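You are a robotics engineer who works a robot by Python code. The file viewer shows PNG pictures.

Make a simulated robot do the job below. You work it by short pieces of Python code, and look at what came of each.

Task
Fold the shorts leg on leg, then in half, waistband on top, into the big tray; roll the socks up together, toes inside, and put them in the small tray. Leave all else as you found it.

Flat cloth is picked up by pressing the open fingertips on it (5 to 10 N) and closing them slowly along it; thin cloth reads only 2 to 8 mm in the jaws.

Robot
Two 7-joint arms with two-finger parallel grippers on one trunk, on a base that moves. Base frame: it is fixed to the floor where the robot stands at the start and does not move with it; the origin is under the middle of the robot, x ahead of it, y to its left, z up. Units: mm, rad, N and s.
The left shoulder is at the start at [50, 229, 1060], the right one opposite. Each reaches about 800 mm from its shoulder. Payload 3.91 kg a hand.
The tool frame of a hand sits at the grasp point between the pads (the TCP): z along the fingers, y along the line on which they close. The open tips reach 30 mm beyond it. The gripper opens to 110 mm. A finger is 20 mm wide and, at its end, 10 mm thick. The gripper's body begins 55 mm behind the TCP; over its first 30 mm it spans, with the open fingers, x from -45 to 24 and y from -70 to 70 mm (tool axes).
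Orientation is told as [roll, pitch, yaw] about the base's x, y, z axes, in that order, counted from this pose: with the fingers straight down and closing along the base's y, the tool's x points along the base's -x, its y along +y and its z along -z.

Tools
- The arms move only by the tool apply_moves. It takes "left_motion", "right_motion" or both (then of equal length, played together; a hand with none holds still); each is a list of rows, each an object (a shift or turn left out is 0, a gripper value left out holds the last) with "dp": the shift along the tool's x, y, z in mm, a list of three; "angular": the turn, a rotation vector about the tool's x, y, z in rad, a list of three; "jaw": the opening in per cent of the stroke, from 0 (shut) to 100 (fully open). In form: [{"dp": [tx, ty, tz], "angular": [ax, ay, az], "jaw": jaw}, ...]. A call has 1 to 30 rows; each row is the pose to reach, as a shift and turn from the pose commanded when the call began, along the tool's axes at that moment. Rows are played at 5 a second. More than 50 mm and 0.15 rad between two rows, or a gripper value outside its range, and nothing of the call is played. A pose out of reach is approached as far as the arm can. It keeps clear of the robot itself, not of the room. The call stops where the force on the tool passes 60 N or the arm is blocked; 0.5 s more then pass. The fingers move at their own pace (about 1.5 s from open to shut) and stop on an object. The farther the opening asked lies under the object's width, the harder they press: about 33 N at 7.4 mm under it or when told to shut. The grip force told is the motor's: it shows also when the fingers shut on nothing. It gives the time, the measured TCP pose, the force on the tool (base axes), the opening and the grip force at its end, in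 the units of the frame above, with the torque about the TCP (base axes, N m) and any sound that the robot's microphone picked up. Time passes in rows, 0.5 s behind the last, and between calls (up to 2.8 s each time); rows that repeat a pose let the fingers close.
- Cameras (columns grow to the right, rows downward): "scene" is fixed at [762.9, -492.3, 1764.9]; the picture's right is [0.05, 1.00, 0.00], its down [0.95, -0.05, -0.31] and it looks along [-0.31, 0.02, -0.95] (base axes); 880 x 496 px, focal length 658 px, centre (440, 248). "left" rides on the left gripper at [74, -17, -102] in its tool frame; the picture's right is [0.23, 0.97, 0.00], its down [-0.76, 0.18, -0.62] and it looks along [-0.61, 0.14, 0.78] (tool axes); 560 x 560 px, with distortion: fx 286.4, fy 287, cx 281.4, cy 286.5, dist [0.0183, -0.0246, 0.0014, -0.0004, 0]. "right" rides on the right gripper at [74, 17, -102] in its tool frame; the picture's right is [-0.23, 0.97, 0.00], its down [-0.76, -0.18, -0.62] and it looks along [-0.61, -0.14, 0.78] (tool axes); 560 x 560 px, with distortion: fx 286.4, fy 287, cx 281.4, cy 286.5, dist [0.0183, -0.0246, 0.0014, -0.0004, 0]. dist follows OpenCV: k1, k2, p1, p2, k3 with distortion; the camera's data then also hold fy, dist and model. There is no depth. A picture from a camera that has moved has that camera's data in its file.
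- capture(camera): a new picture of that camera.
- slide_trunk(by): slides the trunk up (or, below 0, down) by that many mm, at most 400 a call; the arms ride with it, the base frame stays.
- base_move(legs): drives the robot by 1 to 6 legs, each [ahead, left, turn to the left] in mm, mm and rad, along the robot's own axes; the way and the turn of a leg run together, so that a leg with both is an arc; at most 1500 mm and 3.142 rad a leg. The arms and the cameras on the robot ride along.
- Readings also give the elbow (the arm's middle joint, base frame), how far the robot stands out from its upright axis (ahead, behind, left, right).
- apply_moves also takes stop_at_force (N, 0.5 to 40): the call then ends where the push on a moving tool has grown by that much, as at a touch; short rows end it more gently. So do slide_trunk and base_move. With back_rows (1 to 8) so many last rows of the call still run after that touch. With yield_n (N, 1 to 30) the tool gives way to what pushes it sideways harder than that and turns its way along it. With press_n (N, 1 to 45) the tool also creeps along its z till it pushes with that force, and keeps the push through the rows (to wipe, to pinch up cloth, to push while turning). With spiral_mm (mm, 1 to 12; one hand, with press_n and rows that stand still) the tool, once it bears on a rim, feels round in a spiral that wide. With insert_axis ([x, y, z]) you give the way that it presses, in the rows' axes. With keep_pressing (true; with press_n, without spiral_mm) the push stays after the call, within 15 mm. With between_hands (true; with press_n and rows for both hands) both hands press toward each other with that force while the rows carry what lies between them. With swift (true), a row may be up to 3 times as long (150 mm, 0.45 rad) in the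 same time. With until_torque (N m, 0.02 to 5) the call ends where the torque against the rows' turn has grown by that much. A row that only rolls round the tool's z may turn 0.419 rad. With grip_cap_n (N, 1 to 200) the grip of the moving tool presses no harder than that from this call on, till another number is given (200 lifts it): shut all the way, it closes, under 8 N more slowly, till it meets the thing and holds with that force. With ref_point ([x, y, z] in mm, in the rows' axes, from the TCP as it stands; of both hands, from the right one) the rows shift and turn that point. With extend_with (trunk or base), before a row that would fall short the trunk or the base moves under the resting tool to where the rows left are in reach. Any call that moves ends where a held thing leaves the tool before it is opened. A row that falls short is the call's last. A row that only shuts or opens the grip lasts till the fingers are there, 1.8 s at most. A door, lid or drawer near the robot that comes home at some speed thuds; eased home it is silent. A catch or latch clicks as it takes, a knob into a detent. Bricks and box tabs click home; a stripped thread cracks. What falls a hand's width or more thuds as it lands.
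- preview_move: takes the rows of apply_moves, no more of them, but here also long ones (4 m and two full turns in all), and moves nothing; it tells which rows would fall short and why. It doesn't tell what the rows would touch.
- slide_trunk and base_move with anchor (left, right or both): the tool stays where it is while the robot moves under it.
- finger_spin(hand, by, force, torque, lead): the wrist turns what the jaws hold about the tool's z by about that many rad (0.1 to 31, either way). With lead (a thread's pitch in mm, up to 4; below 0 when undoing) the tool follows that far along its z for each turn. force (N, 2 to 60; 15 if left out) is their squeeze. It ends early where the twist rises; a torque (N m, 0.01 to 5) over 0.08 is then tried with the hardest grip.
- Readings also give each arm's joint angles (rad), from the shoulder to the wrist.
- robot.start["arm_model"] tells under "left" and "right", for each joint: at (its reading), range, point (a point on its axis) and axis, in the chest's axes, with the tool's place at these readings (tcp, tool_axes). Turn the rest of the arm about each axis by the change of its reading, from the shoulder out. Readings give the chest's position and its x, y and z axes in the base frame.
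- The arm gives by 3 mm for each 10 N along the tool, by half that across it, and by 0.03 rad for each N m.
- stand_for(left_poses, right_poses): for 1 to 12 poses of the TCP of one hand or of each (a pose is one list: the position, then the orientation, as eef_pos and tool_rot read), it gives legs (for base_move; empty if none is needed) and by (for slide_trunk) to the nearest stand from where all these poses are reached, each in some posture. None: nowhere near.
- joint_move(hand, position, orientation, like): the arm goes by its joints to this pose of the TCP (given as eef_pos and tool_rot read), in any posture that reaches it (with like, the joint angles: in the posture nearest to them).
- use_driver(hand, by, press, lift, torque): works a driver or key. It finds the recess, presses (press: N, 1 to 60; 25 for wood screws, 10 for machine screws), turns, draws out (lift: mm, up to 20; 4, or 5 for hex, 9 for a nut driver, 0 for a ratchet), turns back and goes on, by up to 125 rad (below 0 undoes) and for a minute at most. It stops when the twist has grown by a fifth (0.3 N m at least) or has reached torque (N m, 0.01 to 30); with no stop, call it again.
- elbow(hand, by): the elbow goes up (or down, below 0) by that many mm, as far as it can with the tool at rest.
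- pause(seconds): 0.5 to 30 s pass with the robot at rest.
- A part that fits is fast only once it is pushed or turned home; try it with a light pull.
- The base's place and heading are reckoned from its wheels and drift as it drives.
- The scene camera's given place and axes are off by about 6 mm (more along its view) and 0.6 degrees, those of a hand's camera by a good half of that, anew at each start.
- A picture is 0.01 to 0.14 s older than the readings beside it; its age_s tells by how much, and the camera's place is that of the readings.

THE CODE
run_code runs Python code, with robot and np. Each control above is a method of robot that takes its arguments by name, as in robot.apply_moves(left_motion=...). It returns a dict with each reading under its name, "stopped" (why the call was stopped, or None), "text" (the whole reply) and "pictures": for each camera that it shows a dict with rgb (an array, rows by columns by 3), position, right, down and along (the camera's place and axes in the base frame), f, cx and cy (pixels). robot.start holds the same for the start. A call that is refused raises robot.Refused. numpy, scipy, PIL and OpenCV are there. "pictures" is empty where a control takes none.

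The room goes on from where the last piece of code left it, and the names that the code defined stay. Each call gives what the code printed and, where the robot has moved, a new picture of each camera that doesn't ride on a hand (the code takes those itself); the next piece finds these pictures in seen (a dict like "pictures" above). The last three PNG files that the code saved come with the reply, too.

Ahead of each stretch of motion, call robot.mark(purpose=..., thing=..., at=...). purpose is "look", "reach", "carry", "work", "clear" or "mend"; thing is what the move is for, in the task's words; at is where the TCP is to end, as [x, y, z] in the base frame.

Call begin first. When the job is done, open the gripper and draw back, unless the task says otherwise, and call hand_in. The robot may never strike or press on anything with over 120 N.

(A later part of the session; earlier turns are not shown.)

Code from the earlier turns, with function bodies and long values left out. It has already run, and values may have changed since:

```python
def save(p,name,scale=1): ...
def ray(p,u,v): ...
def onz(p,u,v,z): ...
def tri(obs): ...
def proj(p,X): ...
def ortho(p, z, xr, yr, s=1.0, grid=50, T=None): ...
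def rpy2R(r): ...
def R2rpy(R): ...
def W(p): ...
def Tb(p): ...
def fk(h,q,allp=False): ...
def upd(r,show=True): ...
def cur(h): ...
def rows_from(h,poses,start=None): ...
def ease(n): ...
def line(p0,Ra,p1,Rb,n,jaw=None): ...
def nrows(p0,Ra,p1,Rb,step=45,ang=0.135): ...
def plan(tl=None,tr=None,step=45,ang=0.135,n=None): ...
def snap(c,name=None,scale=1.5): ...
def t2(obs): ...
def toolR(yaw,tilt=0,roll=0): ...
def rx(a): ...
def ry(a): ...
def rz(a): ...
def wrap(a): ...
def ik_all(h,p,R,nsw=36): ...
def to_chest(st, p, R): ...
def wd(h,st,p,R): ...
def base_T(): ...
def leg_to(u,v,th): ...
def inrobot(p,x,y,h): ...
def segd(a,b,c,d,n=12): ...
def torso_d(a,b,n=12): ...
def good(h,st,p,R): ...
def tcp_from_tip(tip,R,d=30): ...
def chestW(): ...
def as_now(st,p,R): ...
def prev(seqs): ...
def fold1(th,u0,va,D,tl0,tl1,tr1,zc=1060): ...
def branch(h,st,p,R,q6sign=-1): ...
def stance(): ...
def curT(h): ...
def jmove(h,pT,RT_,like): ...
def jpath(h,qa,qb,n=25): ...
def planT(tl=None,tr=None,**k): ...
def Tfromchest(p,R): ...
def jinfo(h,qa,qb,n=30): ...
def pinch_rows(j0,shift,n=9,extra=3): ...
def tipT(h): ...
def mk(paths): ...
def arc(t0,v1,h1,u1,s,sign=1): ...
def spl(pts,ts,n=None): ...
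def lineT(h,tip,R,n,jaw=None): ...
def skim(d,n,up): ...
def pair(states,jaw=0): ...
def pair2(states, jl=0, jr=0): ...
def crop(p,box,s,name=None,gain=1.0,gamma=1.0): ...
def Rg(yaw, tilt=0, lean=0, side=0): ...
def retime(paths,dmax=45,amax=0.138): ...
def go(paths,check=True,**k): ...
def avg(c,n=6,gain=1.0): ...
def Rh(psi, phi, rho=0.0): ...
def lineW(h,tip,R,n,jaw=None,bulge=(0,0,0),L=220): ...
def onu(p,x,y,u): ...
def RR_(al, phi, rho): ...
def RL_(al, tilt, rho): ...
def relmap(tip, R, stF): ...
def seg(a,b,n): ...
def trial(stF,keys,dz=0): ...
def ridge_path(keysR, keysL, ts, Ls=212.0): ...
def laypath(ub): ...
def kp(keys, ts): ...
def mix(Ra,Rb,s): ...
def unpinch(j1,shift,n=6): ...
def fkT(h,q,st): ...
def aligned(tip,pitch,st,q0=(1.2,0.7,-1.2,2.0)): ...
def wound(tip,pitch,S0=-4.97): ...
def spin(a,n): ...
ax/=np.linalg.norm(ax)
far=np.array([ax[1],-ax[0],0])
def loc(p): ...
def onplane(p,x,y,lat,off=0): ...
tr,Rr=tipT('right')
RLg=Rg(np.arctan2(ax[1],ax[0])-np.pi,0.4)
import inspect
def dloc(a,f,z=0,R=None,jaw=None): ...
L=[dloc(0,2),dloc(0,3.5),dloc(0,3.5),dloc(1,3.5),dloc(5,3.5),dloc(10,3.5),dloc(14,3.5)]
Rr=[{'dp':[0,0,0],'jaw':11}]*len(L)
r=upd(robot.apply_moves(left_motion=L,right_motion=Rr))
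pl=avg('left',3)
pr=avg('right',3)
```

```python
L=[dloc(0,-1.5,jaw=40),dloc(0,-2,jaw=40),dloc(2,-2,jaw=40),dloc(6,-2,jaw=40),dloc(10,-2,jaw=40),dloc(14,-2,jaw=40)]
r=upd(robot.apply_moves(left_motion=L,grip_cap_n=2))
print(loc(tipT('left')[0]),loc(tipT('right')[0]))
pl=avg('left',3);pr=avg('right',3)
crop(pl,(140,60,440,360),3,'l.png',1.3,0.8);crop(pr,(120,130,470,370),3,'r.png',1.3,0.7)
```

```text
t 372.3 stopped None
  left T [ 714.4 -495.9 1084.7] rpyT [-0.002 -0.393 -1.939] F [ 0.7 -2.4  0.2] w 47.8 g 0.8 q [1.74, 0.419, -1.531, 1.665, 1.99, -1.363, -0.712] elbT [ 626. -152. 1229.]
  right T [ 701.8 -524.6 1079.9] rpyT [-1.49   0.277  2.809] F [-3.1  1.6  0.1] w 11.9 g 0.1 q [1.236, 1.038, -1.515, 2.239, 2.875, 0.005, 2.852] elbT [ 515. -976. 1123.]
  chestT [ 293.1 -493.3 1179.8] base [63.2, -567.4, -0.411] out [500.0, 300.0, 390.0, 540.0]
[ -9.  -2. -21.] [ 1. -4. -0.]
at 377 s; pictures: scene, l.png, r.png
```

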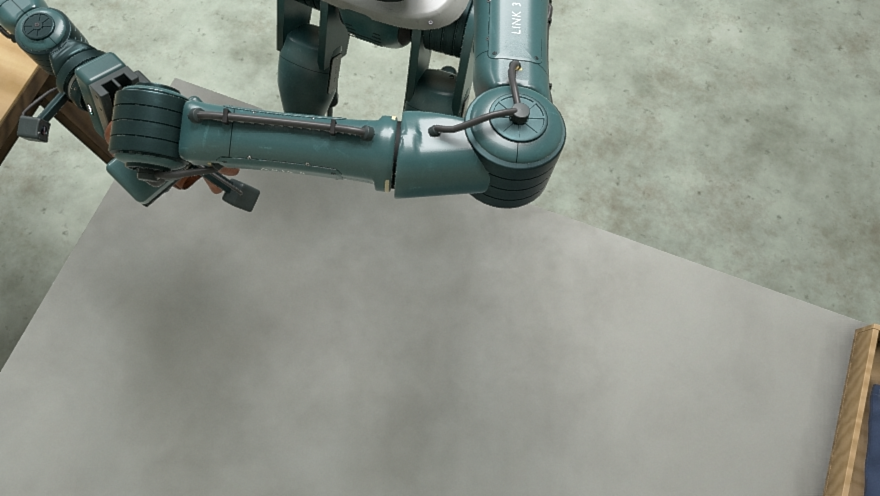

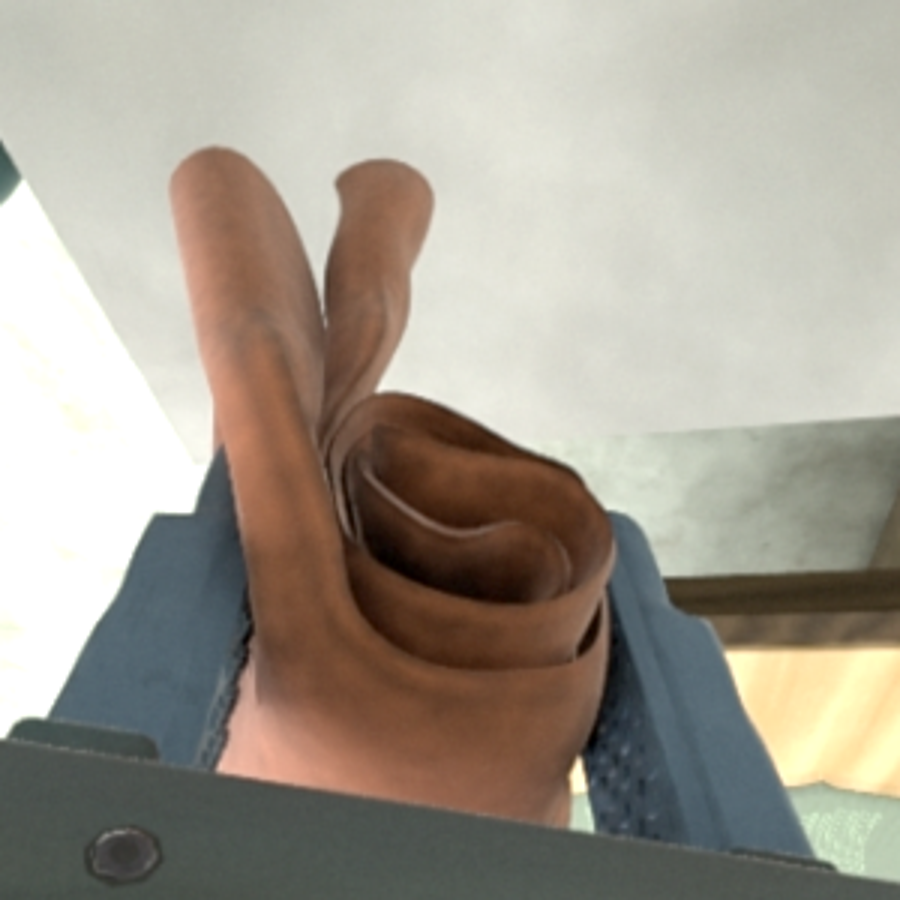

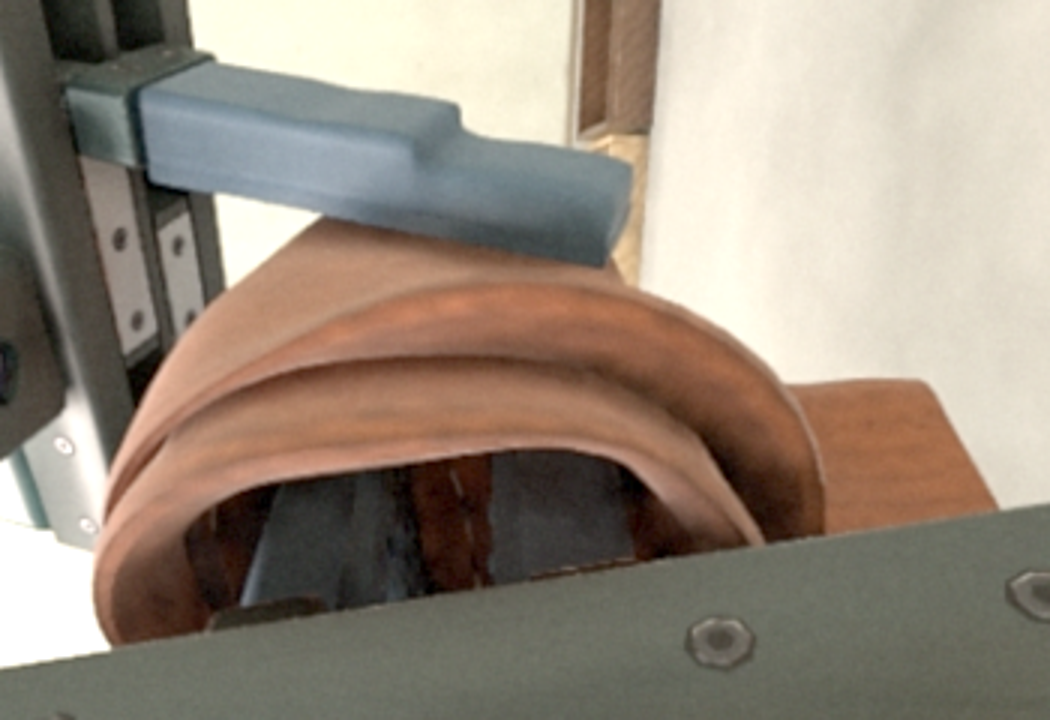

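```python
pl0=avg('left',3)
L=[dloc(0,0),dloc(0,0),dloc(2,0),dloc(5,0)]
Rr=[{'dp':[0,0,0],'jaw':7.3}]*len(L)
r=upd(robot.apply_moves(left_motion=L,right_motion=Rr))
print(loc(tipT('left')[0]),loc(tipT('right')[0]))
pl=avg('left',3);pr=avg('right',3)
crop(pl0,(140,60,440,360),3,'l0.png',1.3,0.8)
crop(pl,(140,60,440,360),3,'l.png',1.3,0.8);crop(pr,(120,130,470,370),3,'r.png',1.3,0.7)
```

```text
t 379.3 stopped stopped in row 4 (left hand): the held thing left the tool; the commanded pose is now the measured one
  left T [ 716.5 -491.2 1084.2] rpyT [ 0.002 -0.393 -1.939] F [ 0.6 -1.7  0.3] w 43.9 g 1.8 q [1.737, 0.433, -1.529, 1.667, 1.986, -1.367, -0.721] elbT [ 625. -148. 1228.]
  right T [ 701.6 -524.3 1079.8] rpyT [-1.49   0.277  2.809] F [-3.2  1.   0. ] w 8.0 g 0.7 q [1.236, 1.037, -1.515, 2.239, 2.875, 0.007, 2.852] elbT [ 515. -976. 1123.]
  chestT [ 293.1 -493.4 1179.8] base [63.2, -567.4, -0.411] out [500.0, 300.0, 400.0, 540.0]
[ -4.  -2. -21.] [ 1. -4. -0.]
at 384 s; pictures: scene, l0.png, l.png, r.png
```

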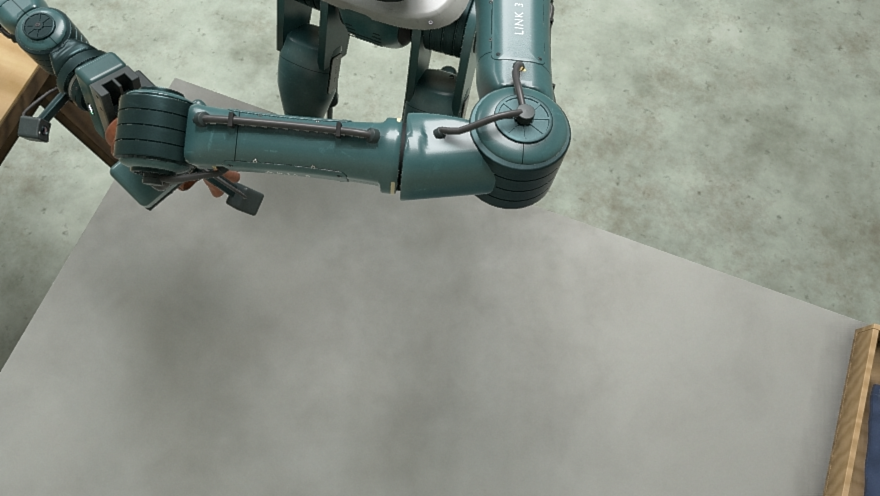

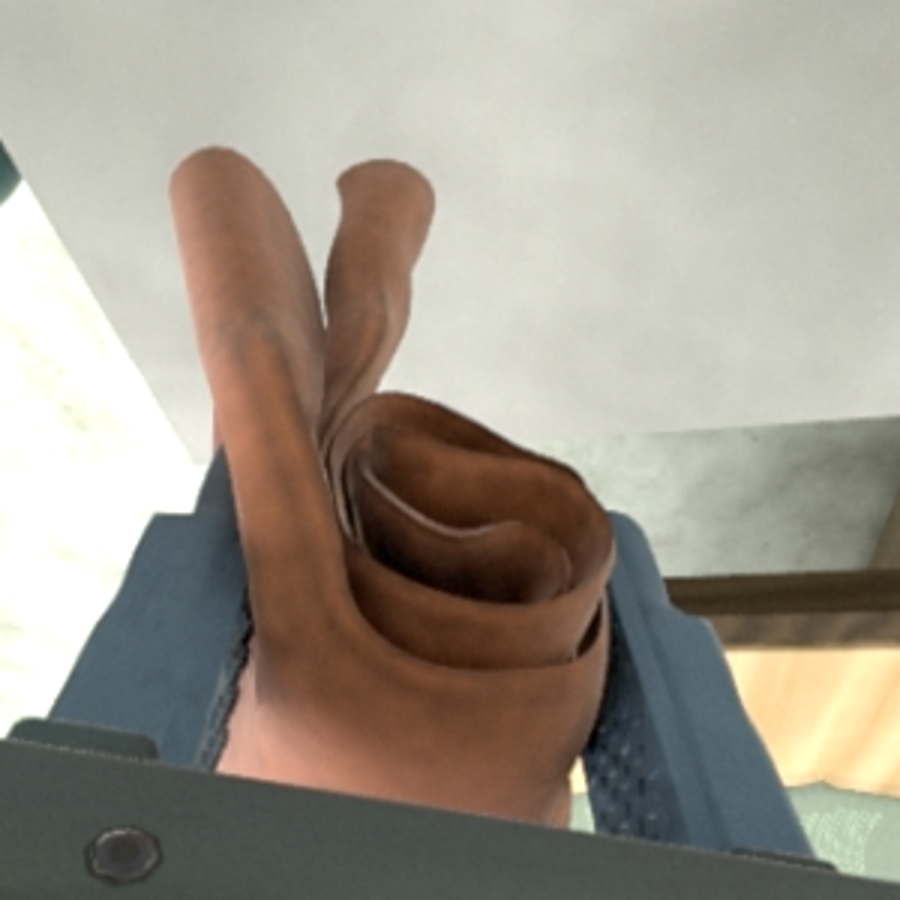

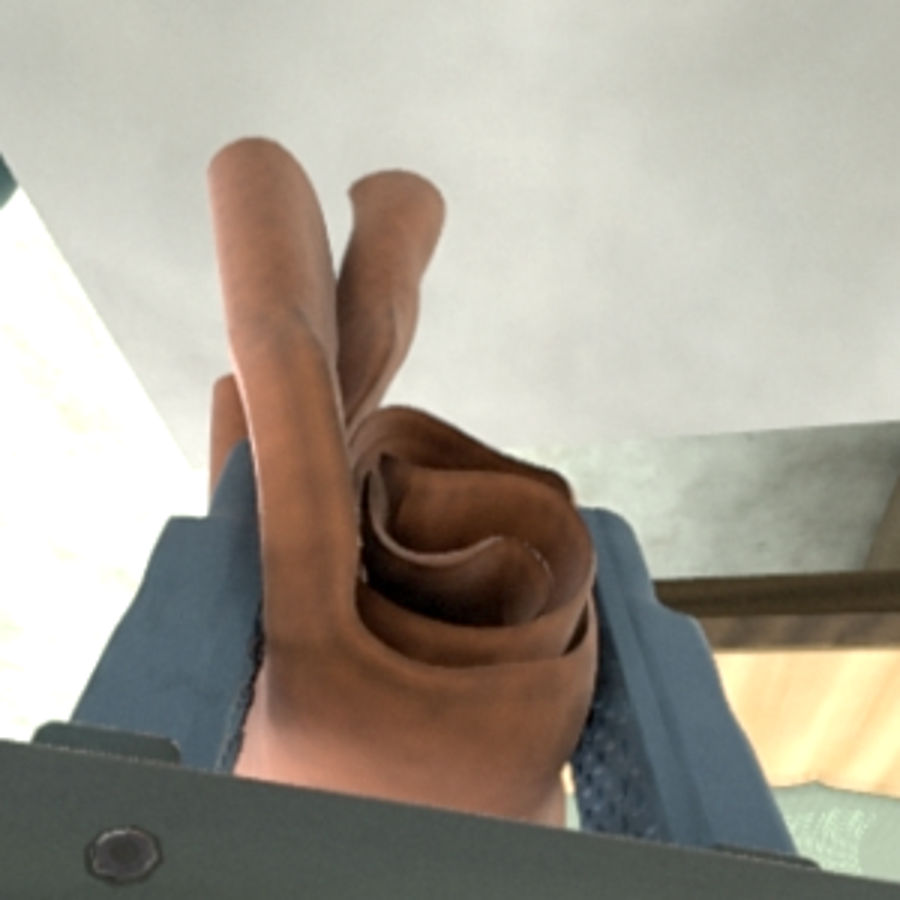

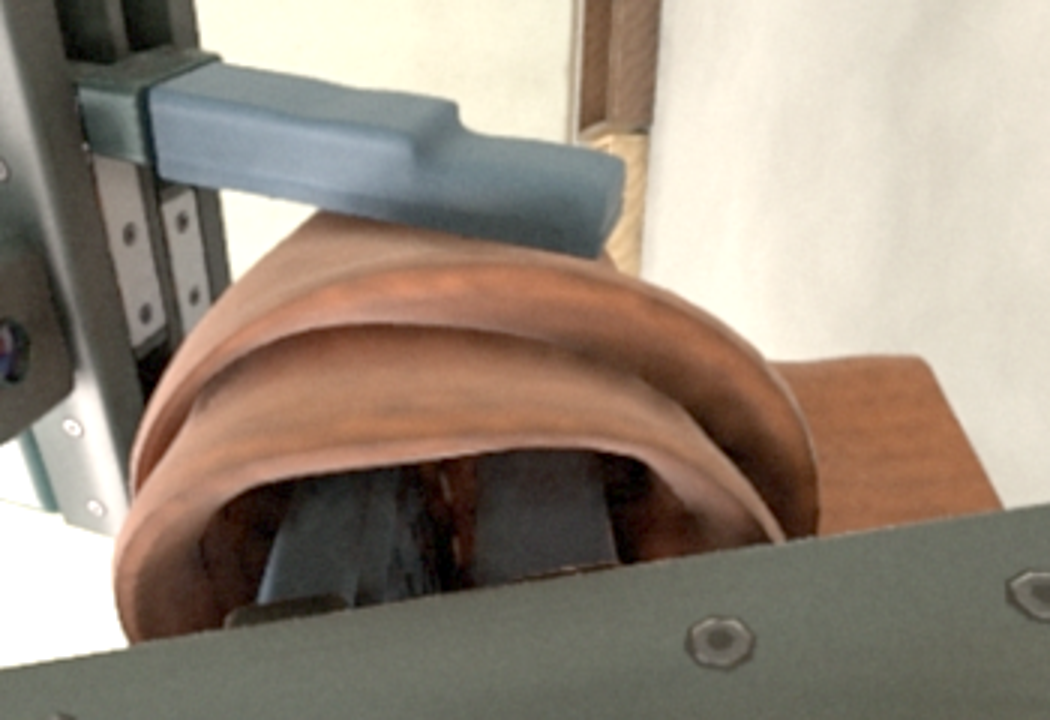

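```python
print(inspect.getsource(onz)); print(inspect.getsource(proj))
tr2=tipT('right')[0]
def locf(p): d=p-tr2;return np.array([d@ax,d@far,d[2]]).round(1)
print('cam',locf(Tb(np.array(pl['position']))))
pts={'outer top':(450,668),'inner top':(470,627),'toe edge':(430,555),'inner bottom1':(450,470),'inner bottom2':(450,425),'far inner':(592,550),'far outer':(596,630),'cuffA':(255,138),'cuffB':(400,170)}
for k,(x,y) in pts.items():
    px=(x/3+140,y/3+60)
    print(k,[ (dz,locf(Tb(onz(pl,px,tr2[2]+dz))).tolist()) for dz in (30,20,0,-20,-30)])
```

```text
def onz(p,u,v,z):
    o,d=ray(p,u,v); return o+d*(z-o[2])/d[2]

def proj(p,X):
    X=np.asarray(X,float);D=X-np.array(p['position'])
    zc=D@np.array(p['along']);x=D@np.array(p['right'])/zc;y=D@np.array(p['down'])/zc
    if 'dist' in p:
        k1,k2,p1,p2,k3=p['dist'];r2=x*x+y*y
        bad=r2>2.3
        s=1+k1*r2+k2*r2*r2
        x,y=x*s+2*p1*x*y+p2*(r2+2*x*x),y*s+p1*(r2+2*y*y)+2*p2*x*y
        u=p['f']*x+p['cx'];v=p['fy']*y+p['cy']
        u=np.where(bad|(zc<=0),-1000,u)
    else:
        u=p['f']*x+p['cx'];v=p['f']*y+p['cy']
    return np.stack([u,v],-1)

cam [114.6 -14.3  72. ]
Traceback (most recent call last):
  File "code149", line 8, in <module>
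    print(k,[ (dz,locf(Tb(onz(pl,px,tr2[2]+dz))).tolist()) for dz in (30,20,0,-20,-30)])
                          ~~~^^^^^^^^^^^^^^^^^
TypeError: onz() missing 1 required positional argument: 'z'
at 384 s; pictures: none, as the robot has not moved
```

```python
for k,(x,y) in pts.items():
    px=(x/3+140,y/3+60)
    print(k,[ (dz,locf(Tb(onz(pl,*px,tr2[2]+dz)))[:2].tolist()) for dz in (30,20,10,0,-20,-30,-50)])
# overlay right fingertips and left pads
from PIL import ImageDraw
im=crop(pl,(140,60,440,360),3,None,1.5,0.7);d=ImageDraw.Draw(im)
def P(p): 
    q=proj(pl,W(p));return ((q[0]-140)*3,(q[1]-60)*3)
_,RR=tipT('right')
for a,col in ((0,'yellow'),(20,'cyan')):
  for s in(1,-1):
    c=[tr2+RR@np.array([x,s*y,a]) for x,y in((-10,4),(10,4),(10,14),(-10,14),(-10,4))]
    d.line([P(x) for x in c],fill=col,width=2)
tl,RL_=tipT('left')
for s in(1,-1):
    c=[tl+RL_@np.array([x,s*22,z]) for x,z in((-10,0),(10,0),(10,-60),(-10,-60),(-10,0))]
    d.line([P(x) for x in c],fill='lime',width=2)
im.save('l.png')
```

```text
outer top [(30, [43.7, -0.6]), (20, [26.9, 2.7]), (10, [10.0, 6.0]), (0, [-6.8, 9.2]), (-20, [-40.5, 15.8]), (-30, [-57.4, 19.0]), (-50, [-91.1, 25.6])]
inner top [(30, [51.4, -0.6]), (20, [36.4, 2.7]), (10, [21.4, 6.0]), (0, [6.3, 9.3]), (-20, [-23.7, 15.8]), (-30, [-38.8, 19.1]), (-50, [-68.8, 25.6])]
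toe edge [(30, [60.4, -6.2]), (20, [47.6, -4.3]), (10, [34.7, -2.3]), (0, [21.8, -0.4]), (-20, [-3.9, 3.5]), (-30, [-16.8, 5.4]), (-50, [-42.5, 9.3])]
inner bottom1 [(30, [70.2, -6.9]), (20, [59.7, -5.1]), (10, [49.1, -3.3]), (0, [38.6, -1.6]), (-20, [17.5, 2.0]), (-30, [6.9, 3.7]), (-50, [-14.2, 7.3])]
inner bottom2 [(30, [74.3, -7.8]), (20, [64.7, -6.3]), (10, [55.1, -4.7]), (0, [45.5, -3.2]), (-20, [26.3, -0.1]), (-30, [16.8, 1.4]), (-50, [-2.4, 4.5])]
far inner [(30, [65.0, 5.6]), (20, [53.2, 10.3]), (10, [41.4, 15.1]), (0, [29.6, 19.8]), (-20, [6.0, 29.3]), (-30, [-5.8, 34.0]), (-50, [-29.4, 43.5])]
far outer [(30, [54.6, 10.0]), (20, [40.4, 15.8]), (10, [26.1, 21.6]), (0, [11.9, 27.4]), (-20, [-16.6, 39.0]), (-30, [-30.9, 44.8]), (-50, [-59.4, 56.4])]
cuffA [(30, [89.4, -21.1]), (20, [83.4, -22.7]), (10, [77.4, -24.3]), (0, [71.5, -25.9]), (-20, [59.5, -29.1]), (-30, [53.5, -30.7]), (-50, [41.6, -33.9])]
cuffB [(30, [89.7, -14.0]), (20, [83.8, -13.9]), (10, [77.8, -13.9]), (0, [71.9, -13.8]), (-20, [60.1, -13.7]), (-30, [54.2, -13.6]), (-50, [42.3, -13.4])]
at 384 s; pictures: l.png
```

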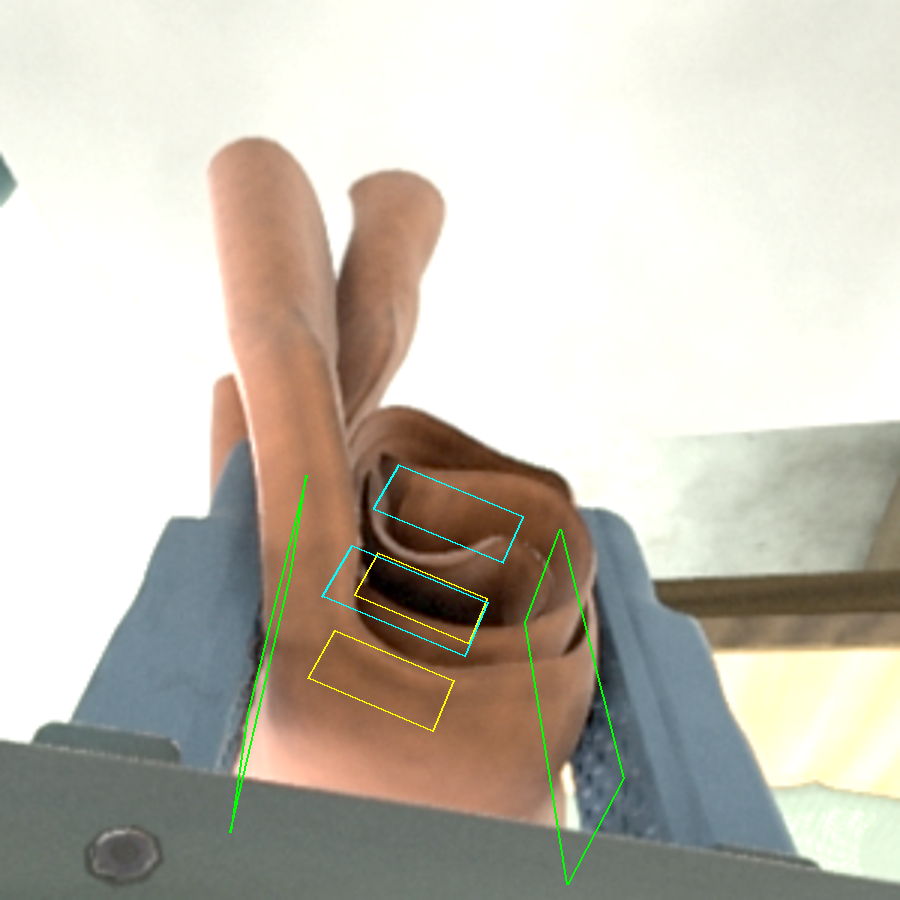

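```python
robot.mark(purpose='work',thing='socks',at=W(tcp_from_tip(tr+ax*11+far*(-3)+np.array([0,0,-21.]),RLg)).tolist())
L=[dloc(4,-0.5,jaw=40),dloc(9,-1,jaw=40),dloc(13,-1.5,jaw=40),dloc(15,-1.5,jaw=40)]
r=upd(robot.apply_moves(left_motion=L))
print(locf(tipT('left')[0]))
if locf(tipT('left')[0])[0]>8:
    r=upd(robot.apply_moves(left_motion=[{'jaw':0}],grip_cap_n=10))
print(locf(tipT('left')[0]),locf(tipT('right')[0]))
pl=avg('left',3);pr=avg('right',3)
crop(pl,(140,60,440,360),3,'l.png',1.3,0.8);crop(pr,(120,130,470,370),3,'r.png',1.3,0.7)
```

```text
t 386.1 stopped None
  left T [ 720.4 -476.7 1084.7] rpyT [ 0.002 -0.393 -1.939] F [ 0.3 -0.6 -0.4] w 43.4 g 0.2 q [1.73, 0.469, -1.522, 1.674, 1.99, -1.384, -0.749] elbT [ 620. -138. 1226.]
  right T [ 701.8 -524.6 1079.9] rpyT [-1.49   0.277  2.807] F [-2.7  0.1  0.1] w 7.8 g 0.4 q [1.236, 1.037, -1.515, 2.239, 2.875, 0.007, 2.852] elbT [ 515. -976. 1123.]
  chestT [ 293.1 -493.4 1179.8] base [63.2, -567.4, -0.411] out [500.0, 300.0, 410.0, 540.0]
[  9.8   0.9 -20.5]
t 389.2 stopped None
  left T [ 719.6 -475.5 1084.1] rpyT [ 0.    -0.396 -1.937] F [-1.   3.   0.1] w 19.4 g 7.7 q [1.726, 0.475, -1.518, 1.677, 1.99, -1.382, -0.747] elbT [ 620. -136. 1225.]
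  right T [ 702.5 -525.5 1080.3] rpyT [-1.492  0.281  2.804] F [-1.  -3.1  1.1] w 8.2 g 1.2 q [1.232, 1.04, -1.51, 2.239, 2.873, 0.007, 2.85] elbT [ 515. -977. 1123.]
  chestT [ 293.1 -493.4 1179.8] base [63.2, -567.4, -0.411] out [500.0, 300.0, 410.0, 540.0]
[ 10.5  -0.3 -21. ] [-0.8  1.4  0.6]
at 394 s; pictures: scene, l.png, r.png
```

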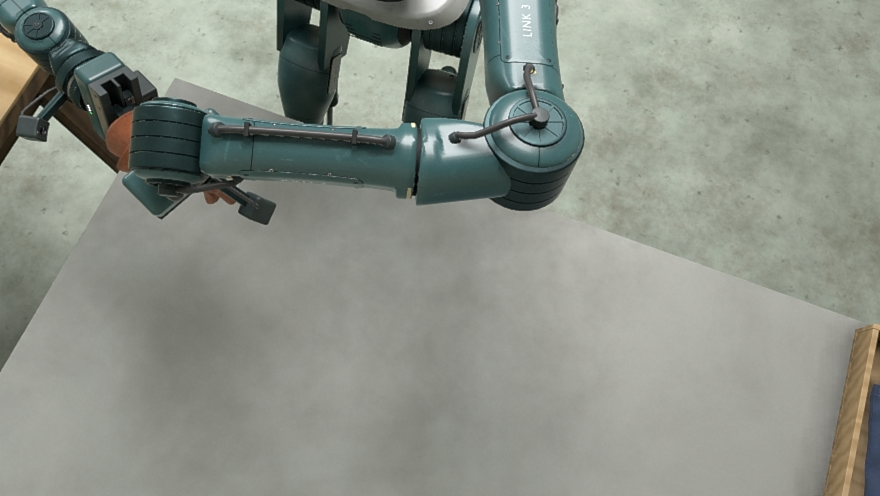

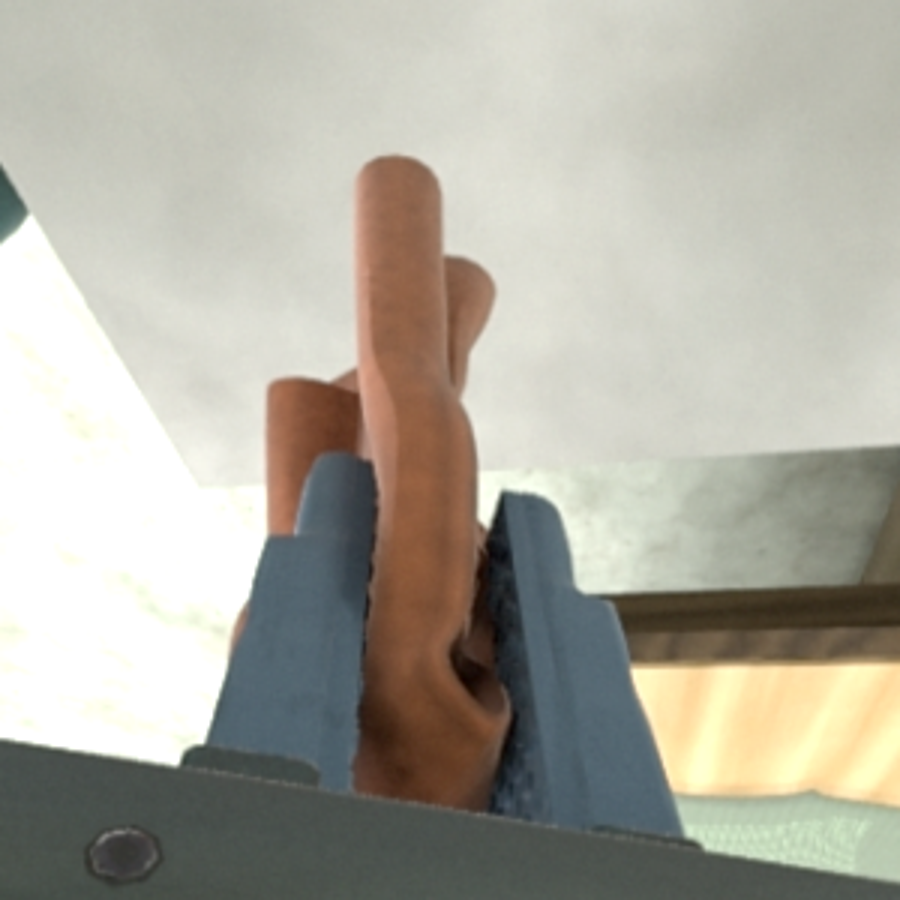

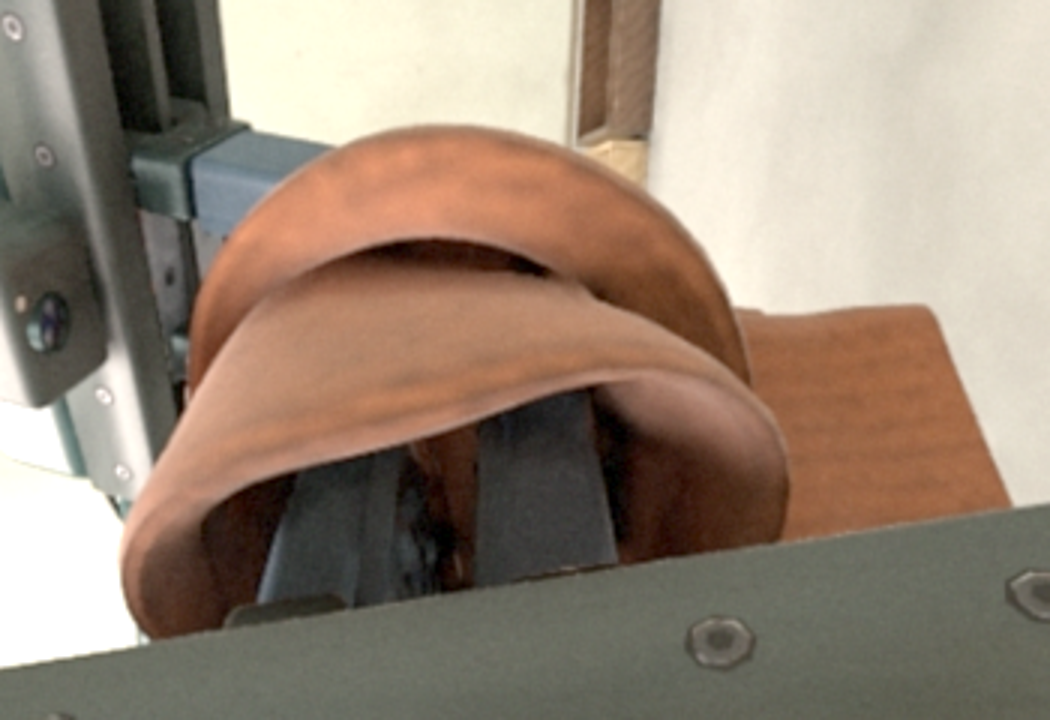

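```python
robot.mark(purpose='work',thing='socks',at=W(tcp_from_tip(tr+ax*110+far*(-3)+np.array([0,0,-21.]),RLg)).tolist())
L=[dloc(0,0),dloc(2,0),dloc(6,0),dloc(10,0),dloc(15,0)]
Rr=[{'dp':[0,0,0],'jaw':10.2}]*len(L)
r=upd(robot.apply_moves(left_motion=L,right_motion=Rr))
print(locf(tipT('left')[0]),locf(tipT('right')[0]))
pl=avg('left',3);pr=avg('right',3)
crop(pl,(140,60,440,360),3,'l.png',1.3,0.8);crop(pr,(120,130,470,370),3,'r.png',1.3,0.7)
```

```text
t 396.2 stopped None
  left T [ 725.2 -462.5 1084.4] rpyT [ 0.003 -0.393 -1.944] F [-0.9 -0.9 -0.2] w 10.5 g 3.7 q [1.721, 0.503, -1.513, 1.672, 1.986, -1.403, -0.782] elbT [ 617. -129. 1223.]
  right T [ 702.1 -524.  1080.4] rpyT [-1.492  0.281  2.81 ] F [-1.3 -0.6  0.8] w 10.9 g 0.1 q [1.232, 1.035, -1.51, 2.236, 2.873, 0.003, 2.848] elbT [ 516. -976. 1122.]
  chestT [ 293.  -493.3 1179.8] base [63.2, -567.4, -0.411] out [510.0, 300.0, 420.0, 540.0]
[ 24.7   0.3 -20.8] [0.4 0.2 0.7]
at 398 s; pictures: scene, l.png, r.png
```

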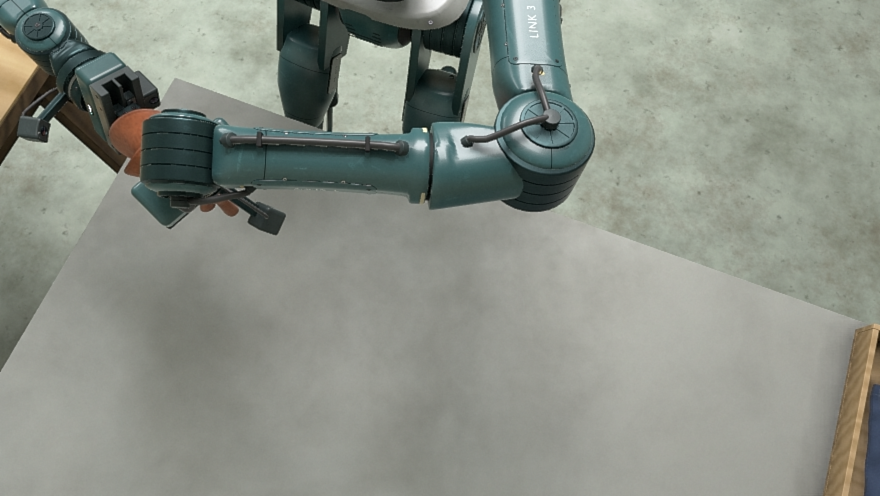

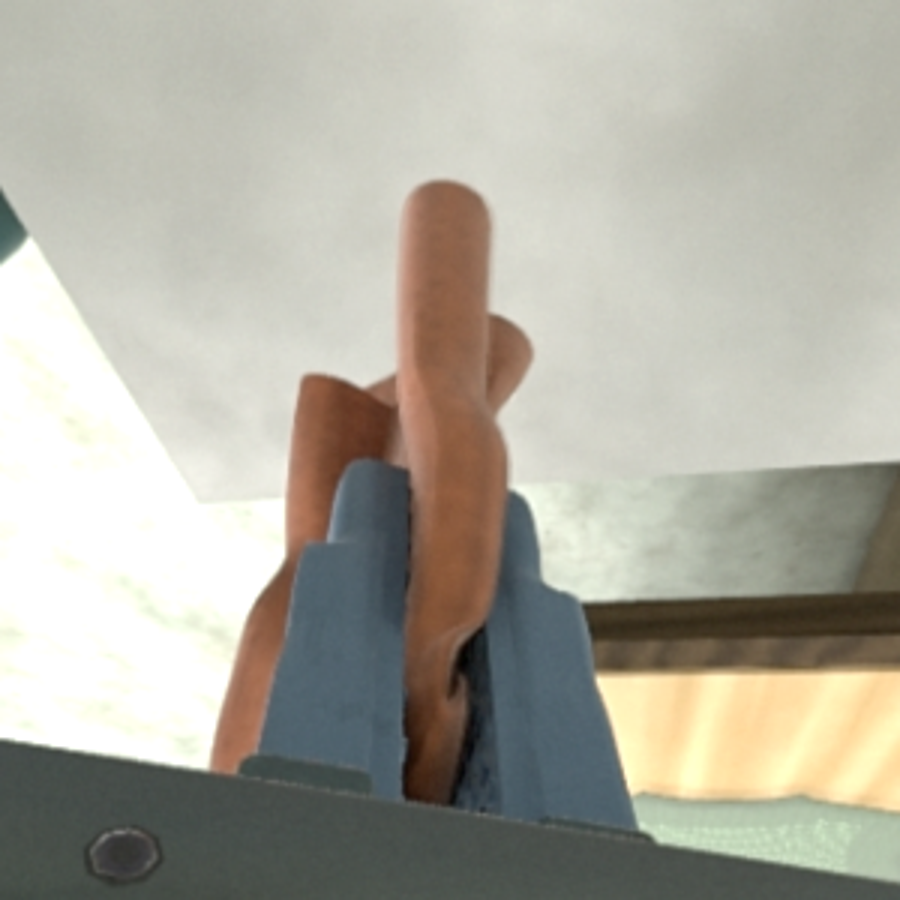

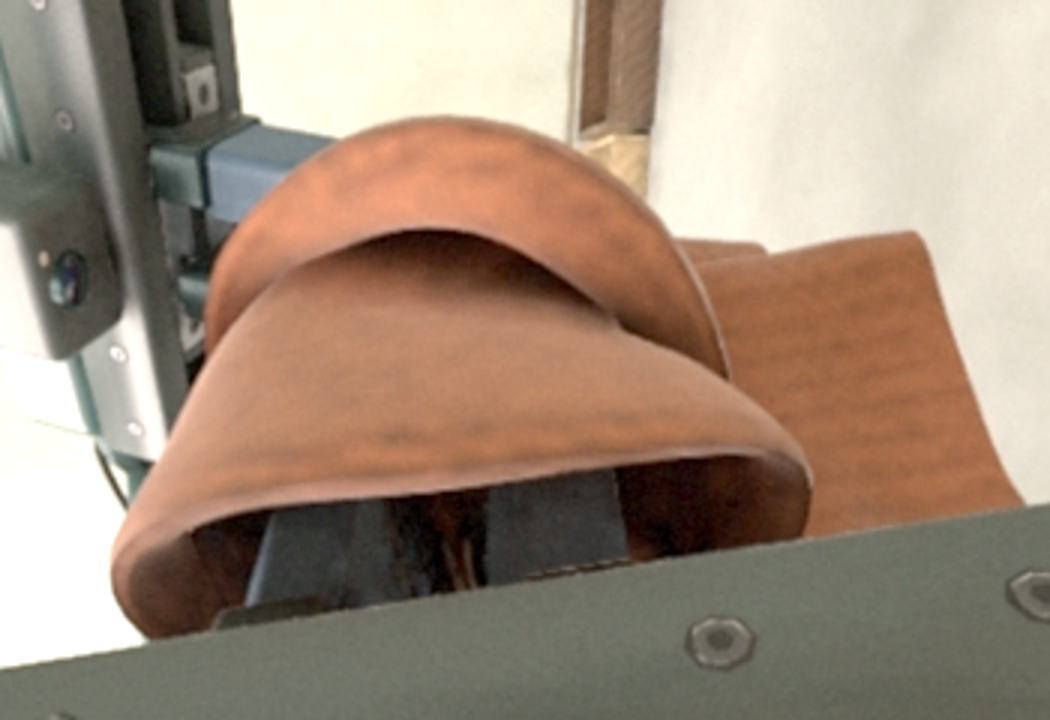

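```python
r=upd(robot.pause(seconds=0.5))
pl=avg('left',5);pr=avg('right',5);ps=avg('scene',5)
crop(pl,(140,60,440,360),3,'l.png',1.3,0.8);crop(pr,(120,130,470,370),3,'r.png',1.3,0.7);crop(ps,(60,60,320,260),4,'s.png',1.2,0.8)
```

```text
t 398.9 stopped None
  left T [ 725.5 -462.4 1083.9] rpyT [ 0.    -0.393 -1.94 ] F [-2.6 -1.1 -0.1] w 8.8 g 11.6 q [1.717, 0.501, -1.511, 1.67, 1.988, -1.405, -0.782] elbT [ 617. -128. 1222.]
  right T [ 702.2 -524.3 1080.4] rpyT [-1.492  0.283  2.81 ] F [-0.3 -0.1  0.7] w 10.9 g 0.1 q [1.232, 1.035, -1.511, 2.238, 2.873, 0.003, 2.848] elbT [ 515. -976. 1123.]
  chestT [ 293.1 -493.4 1179.8] base [63.2, -567.4, -0.411] out [510.0, 300.0, 420.0, 540.0]
at 399 s; pictures: scene, l.png, r.png, s.png
```

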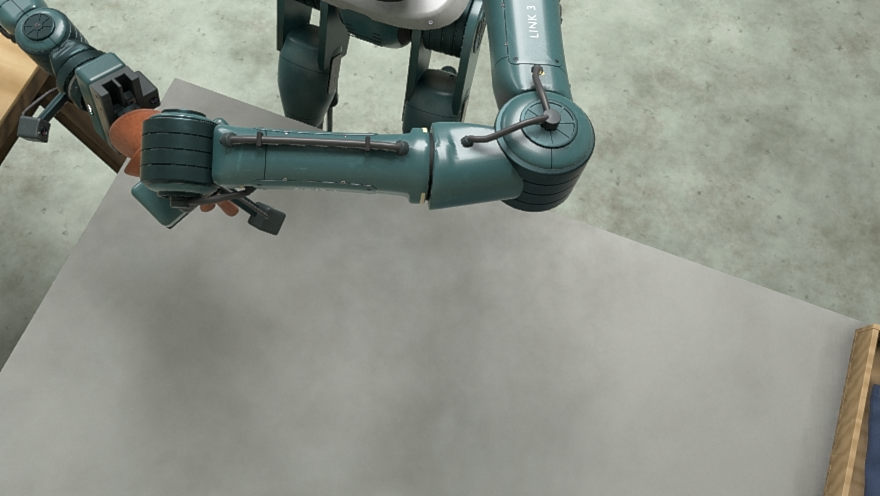

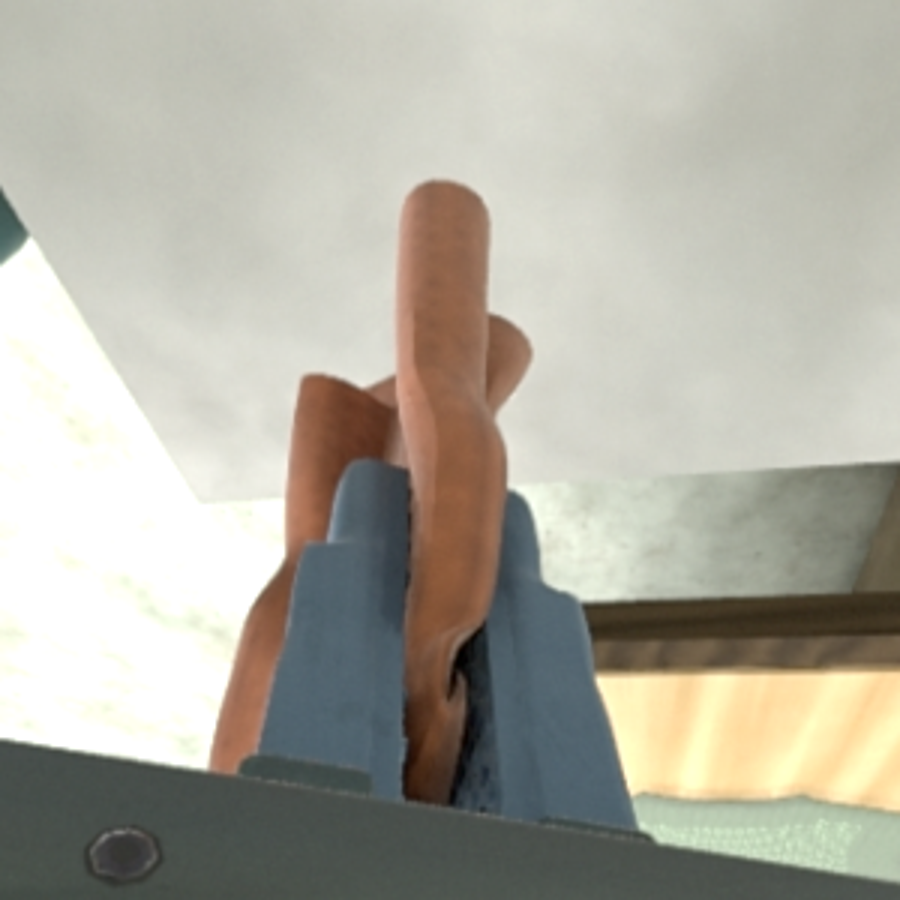

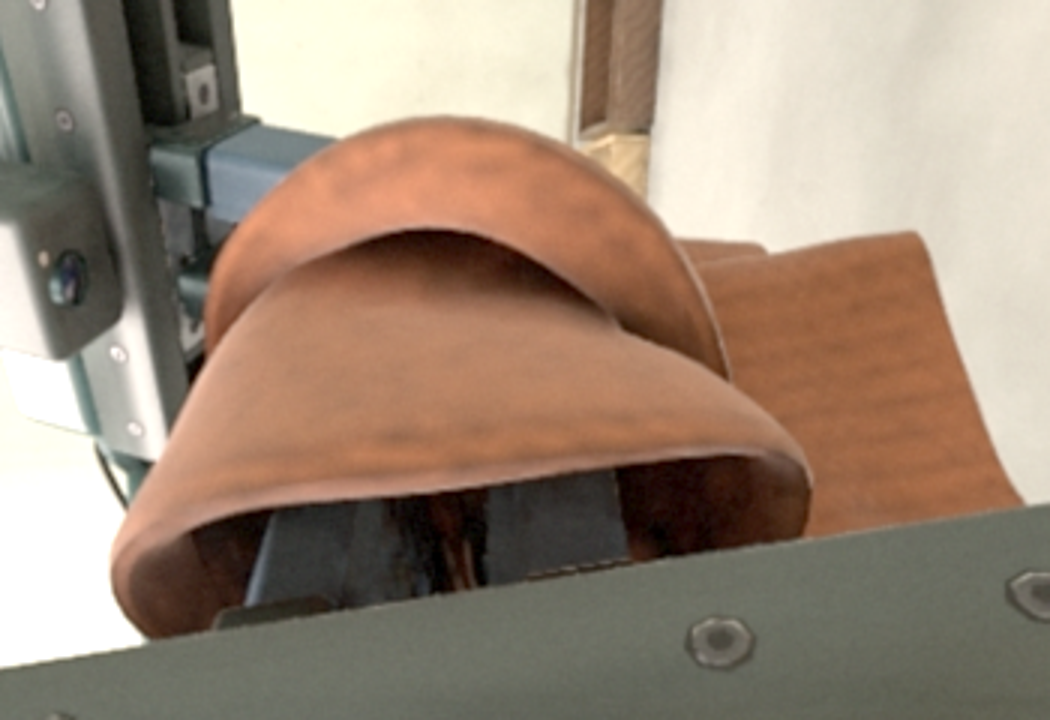

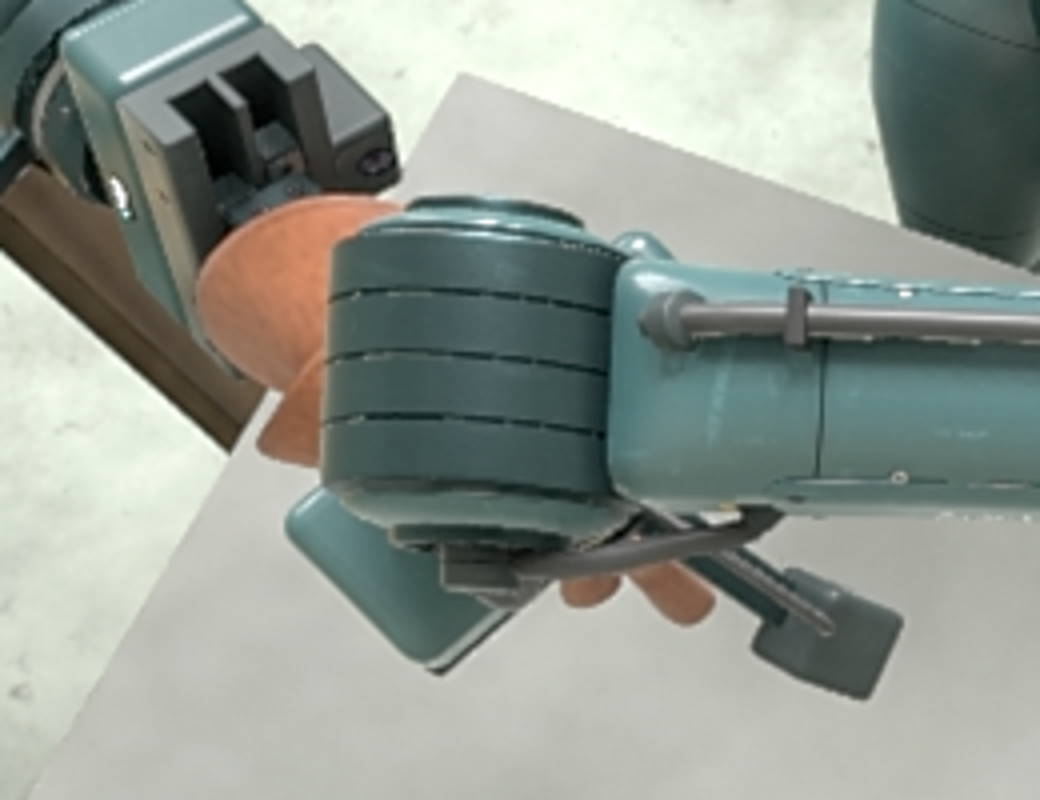

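```python
import linecache
ks=sorted([k for k in linecache.cache if k.startswith('code')],key=lambda s:int(s[4:]))
tl,Rl=tipT('left')
RLv=Rg(np.radians(69)-np.pi,0.45)
tv=tr+ax*40+np.array([0,0,105.])
robot.mark(purpose='mend',thing='socks',at=W(tcp_from_tip(tv,RLv)).tolist())
r=upd(robot.apply_moves(right_motion=[{'jaw':0}]))
if r['right_gripper_width']>3.3:
    r=upd(robot.apply_moves(left_motion=[dloc(-4,0,jaw=25),dloc(-9,0,jaw=45),dloc(-12,0,jaw=62),dloc(-12,0,jaw=70)],grip_cap_n=200))
pl=avg('left',3);pr=avg('right',3)
crop(pl,(140,60,440,360),3,'l.png',1.3,0.8);crop(pr,(120,130,470,370),3,'r.png',1.3,0.7)
```

```text
t 400.2 stopped None
  left T [ 725.7 -462.2 1084. ] rpyT [ 0.    -0.393 -1.94 ] F [-1.8 -0.4 -0.2] w 8.7 g 11.3 q [1.717, 0.503, -1.511, 1.669, 1.988, -1.405, -0.782] elbT [ 617. -128. 1222.]
  right T [ 702.2 -524.6 1080.2] rpyT [-1.487  0.277  2.809] F [-1.  -0.   0.3] w 4.2 g 33.2 q [1.25, 1.037, -1.527, 2.239, 2.878, 0.01, 2.854] elbT [ 516. -976. 1125.]
  chestT [ 293.1 -493.4 1179.8] base [63.2, -567.4, -0.411] out [510.0, 300.0, 420.0, 540.0]
t 401.7 stopped None
  left T [ 721.9 -473.9 1084.4] rpyT [ 0.002 -0.394 -1.942] F [ 0.1 -0.4 -0.3] w 76.8 g 0.0 q [1.717, 0.475, -1.51, 1.672, 1.981, -1.393, -0.756] elbT [ 621. -136. 1223.]
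  right T [ 701.7 -524.6 1080.2] rpyT [-1.485  0.276  2.81 ] F [-2.7 -0.3  0.3] w 4.2 g 33.1 q [1.25, 1.037, -1.527, 2.239, 2.878, 0.009, 2.855] elbT [ 516. -976. 1125.]
  chestT [ 293.1 -493.4 1179.8] base [63.2, -567.4, -0.411] out [500.0, 300.0, 410.0, 540.0]
at 404 s; pictures: scene, l.png, r.png
```

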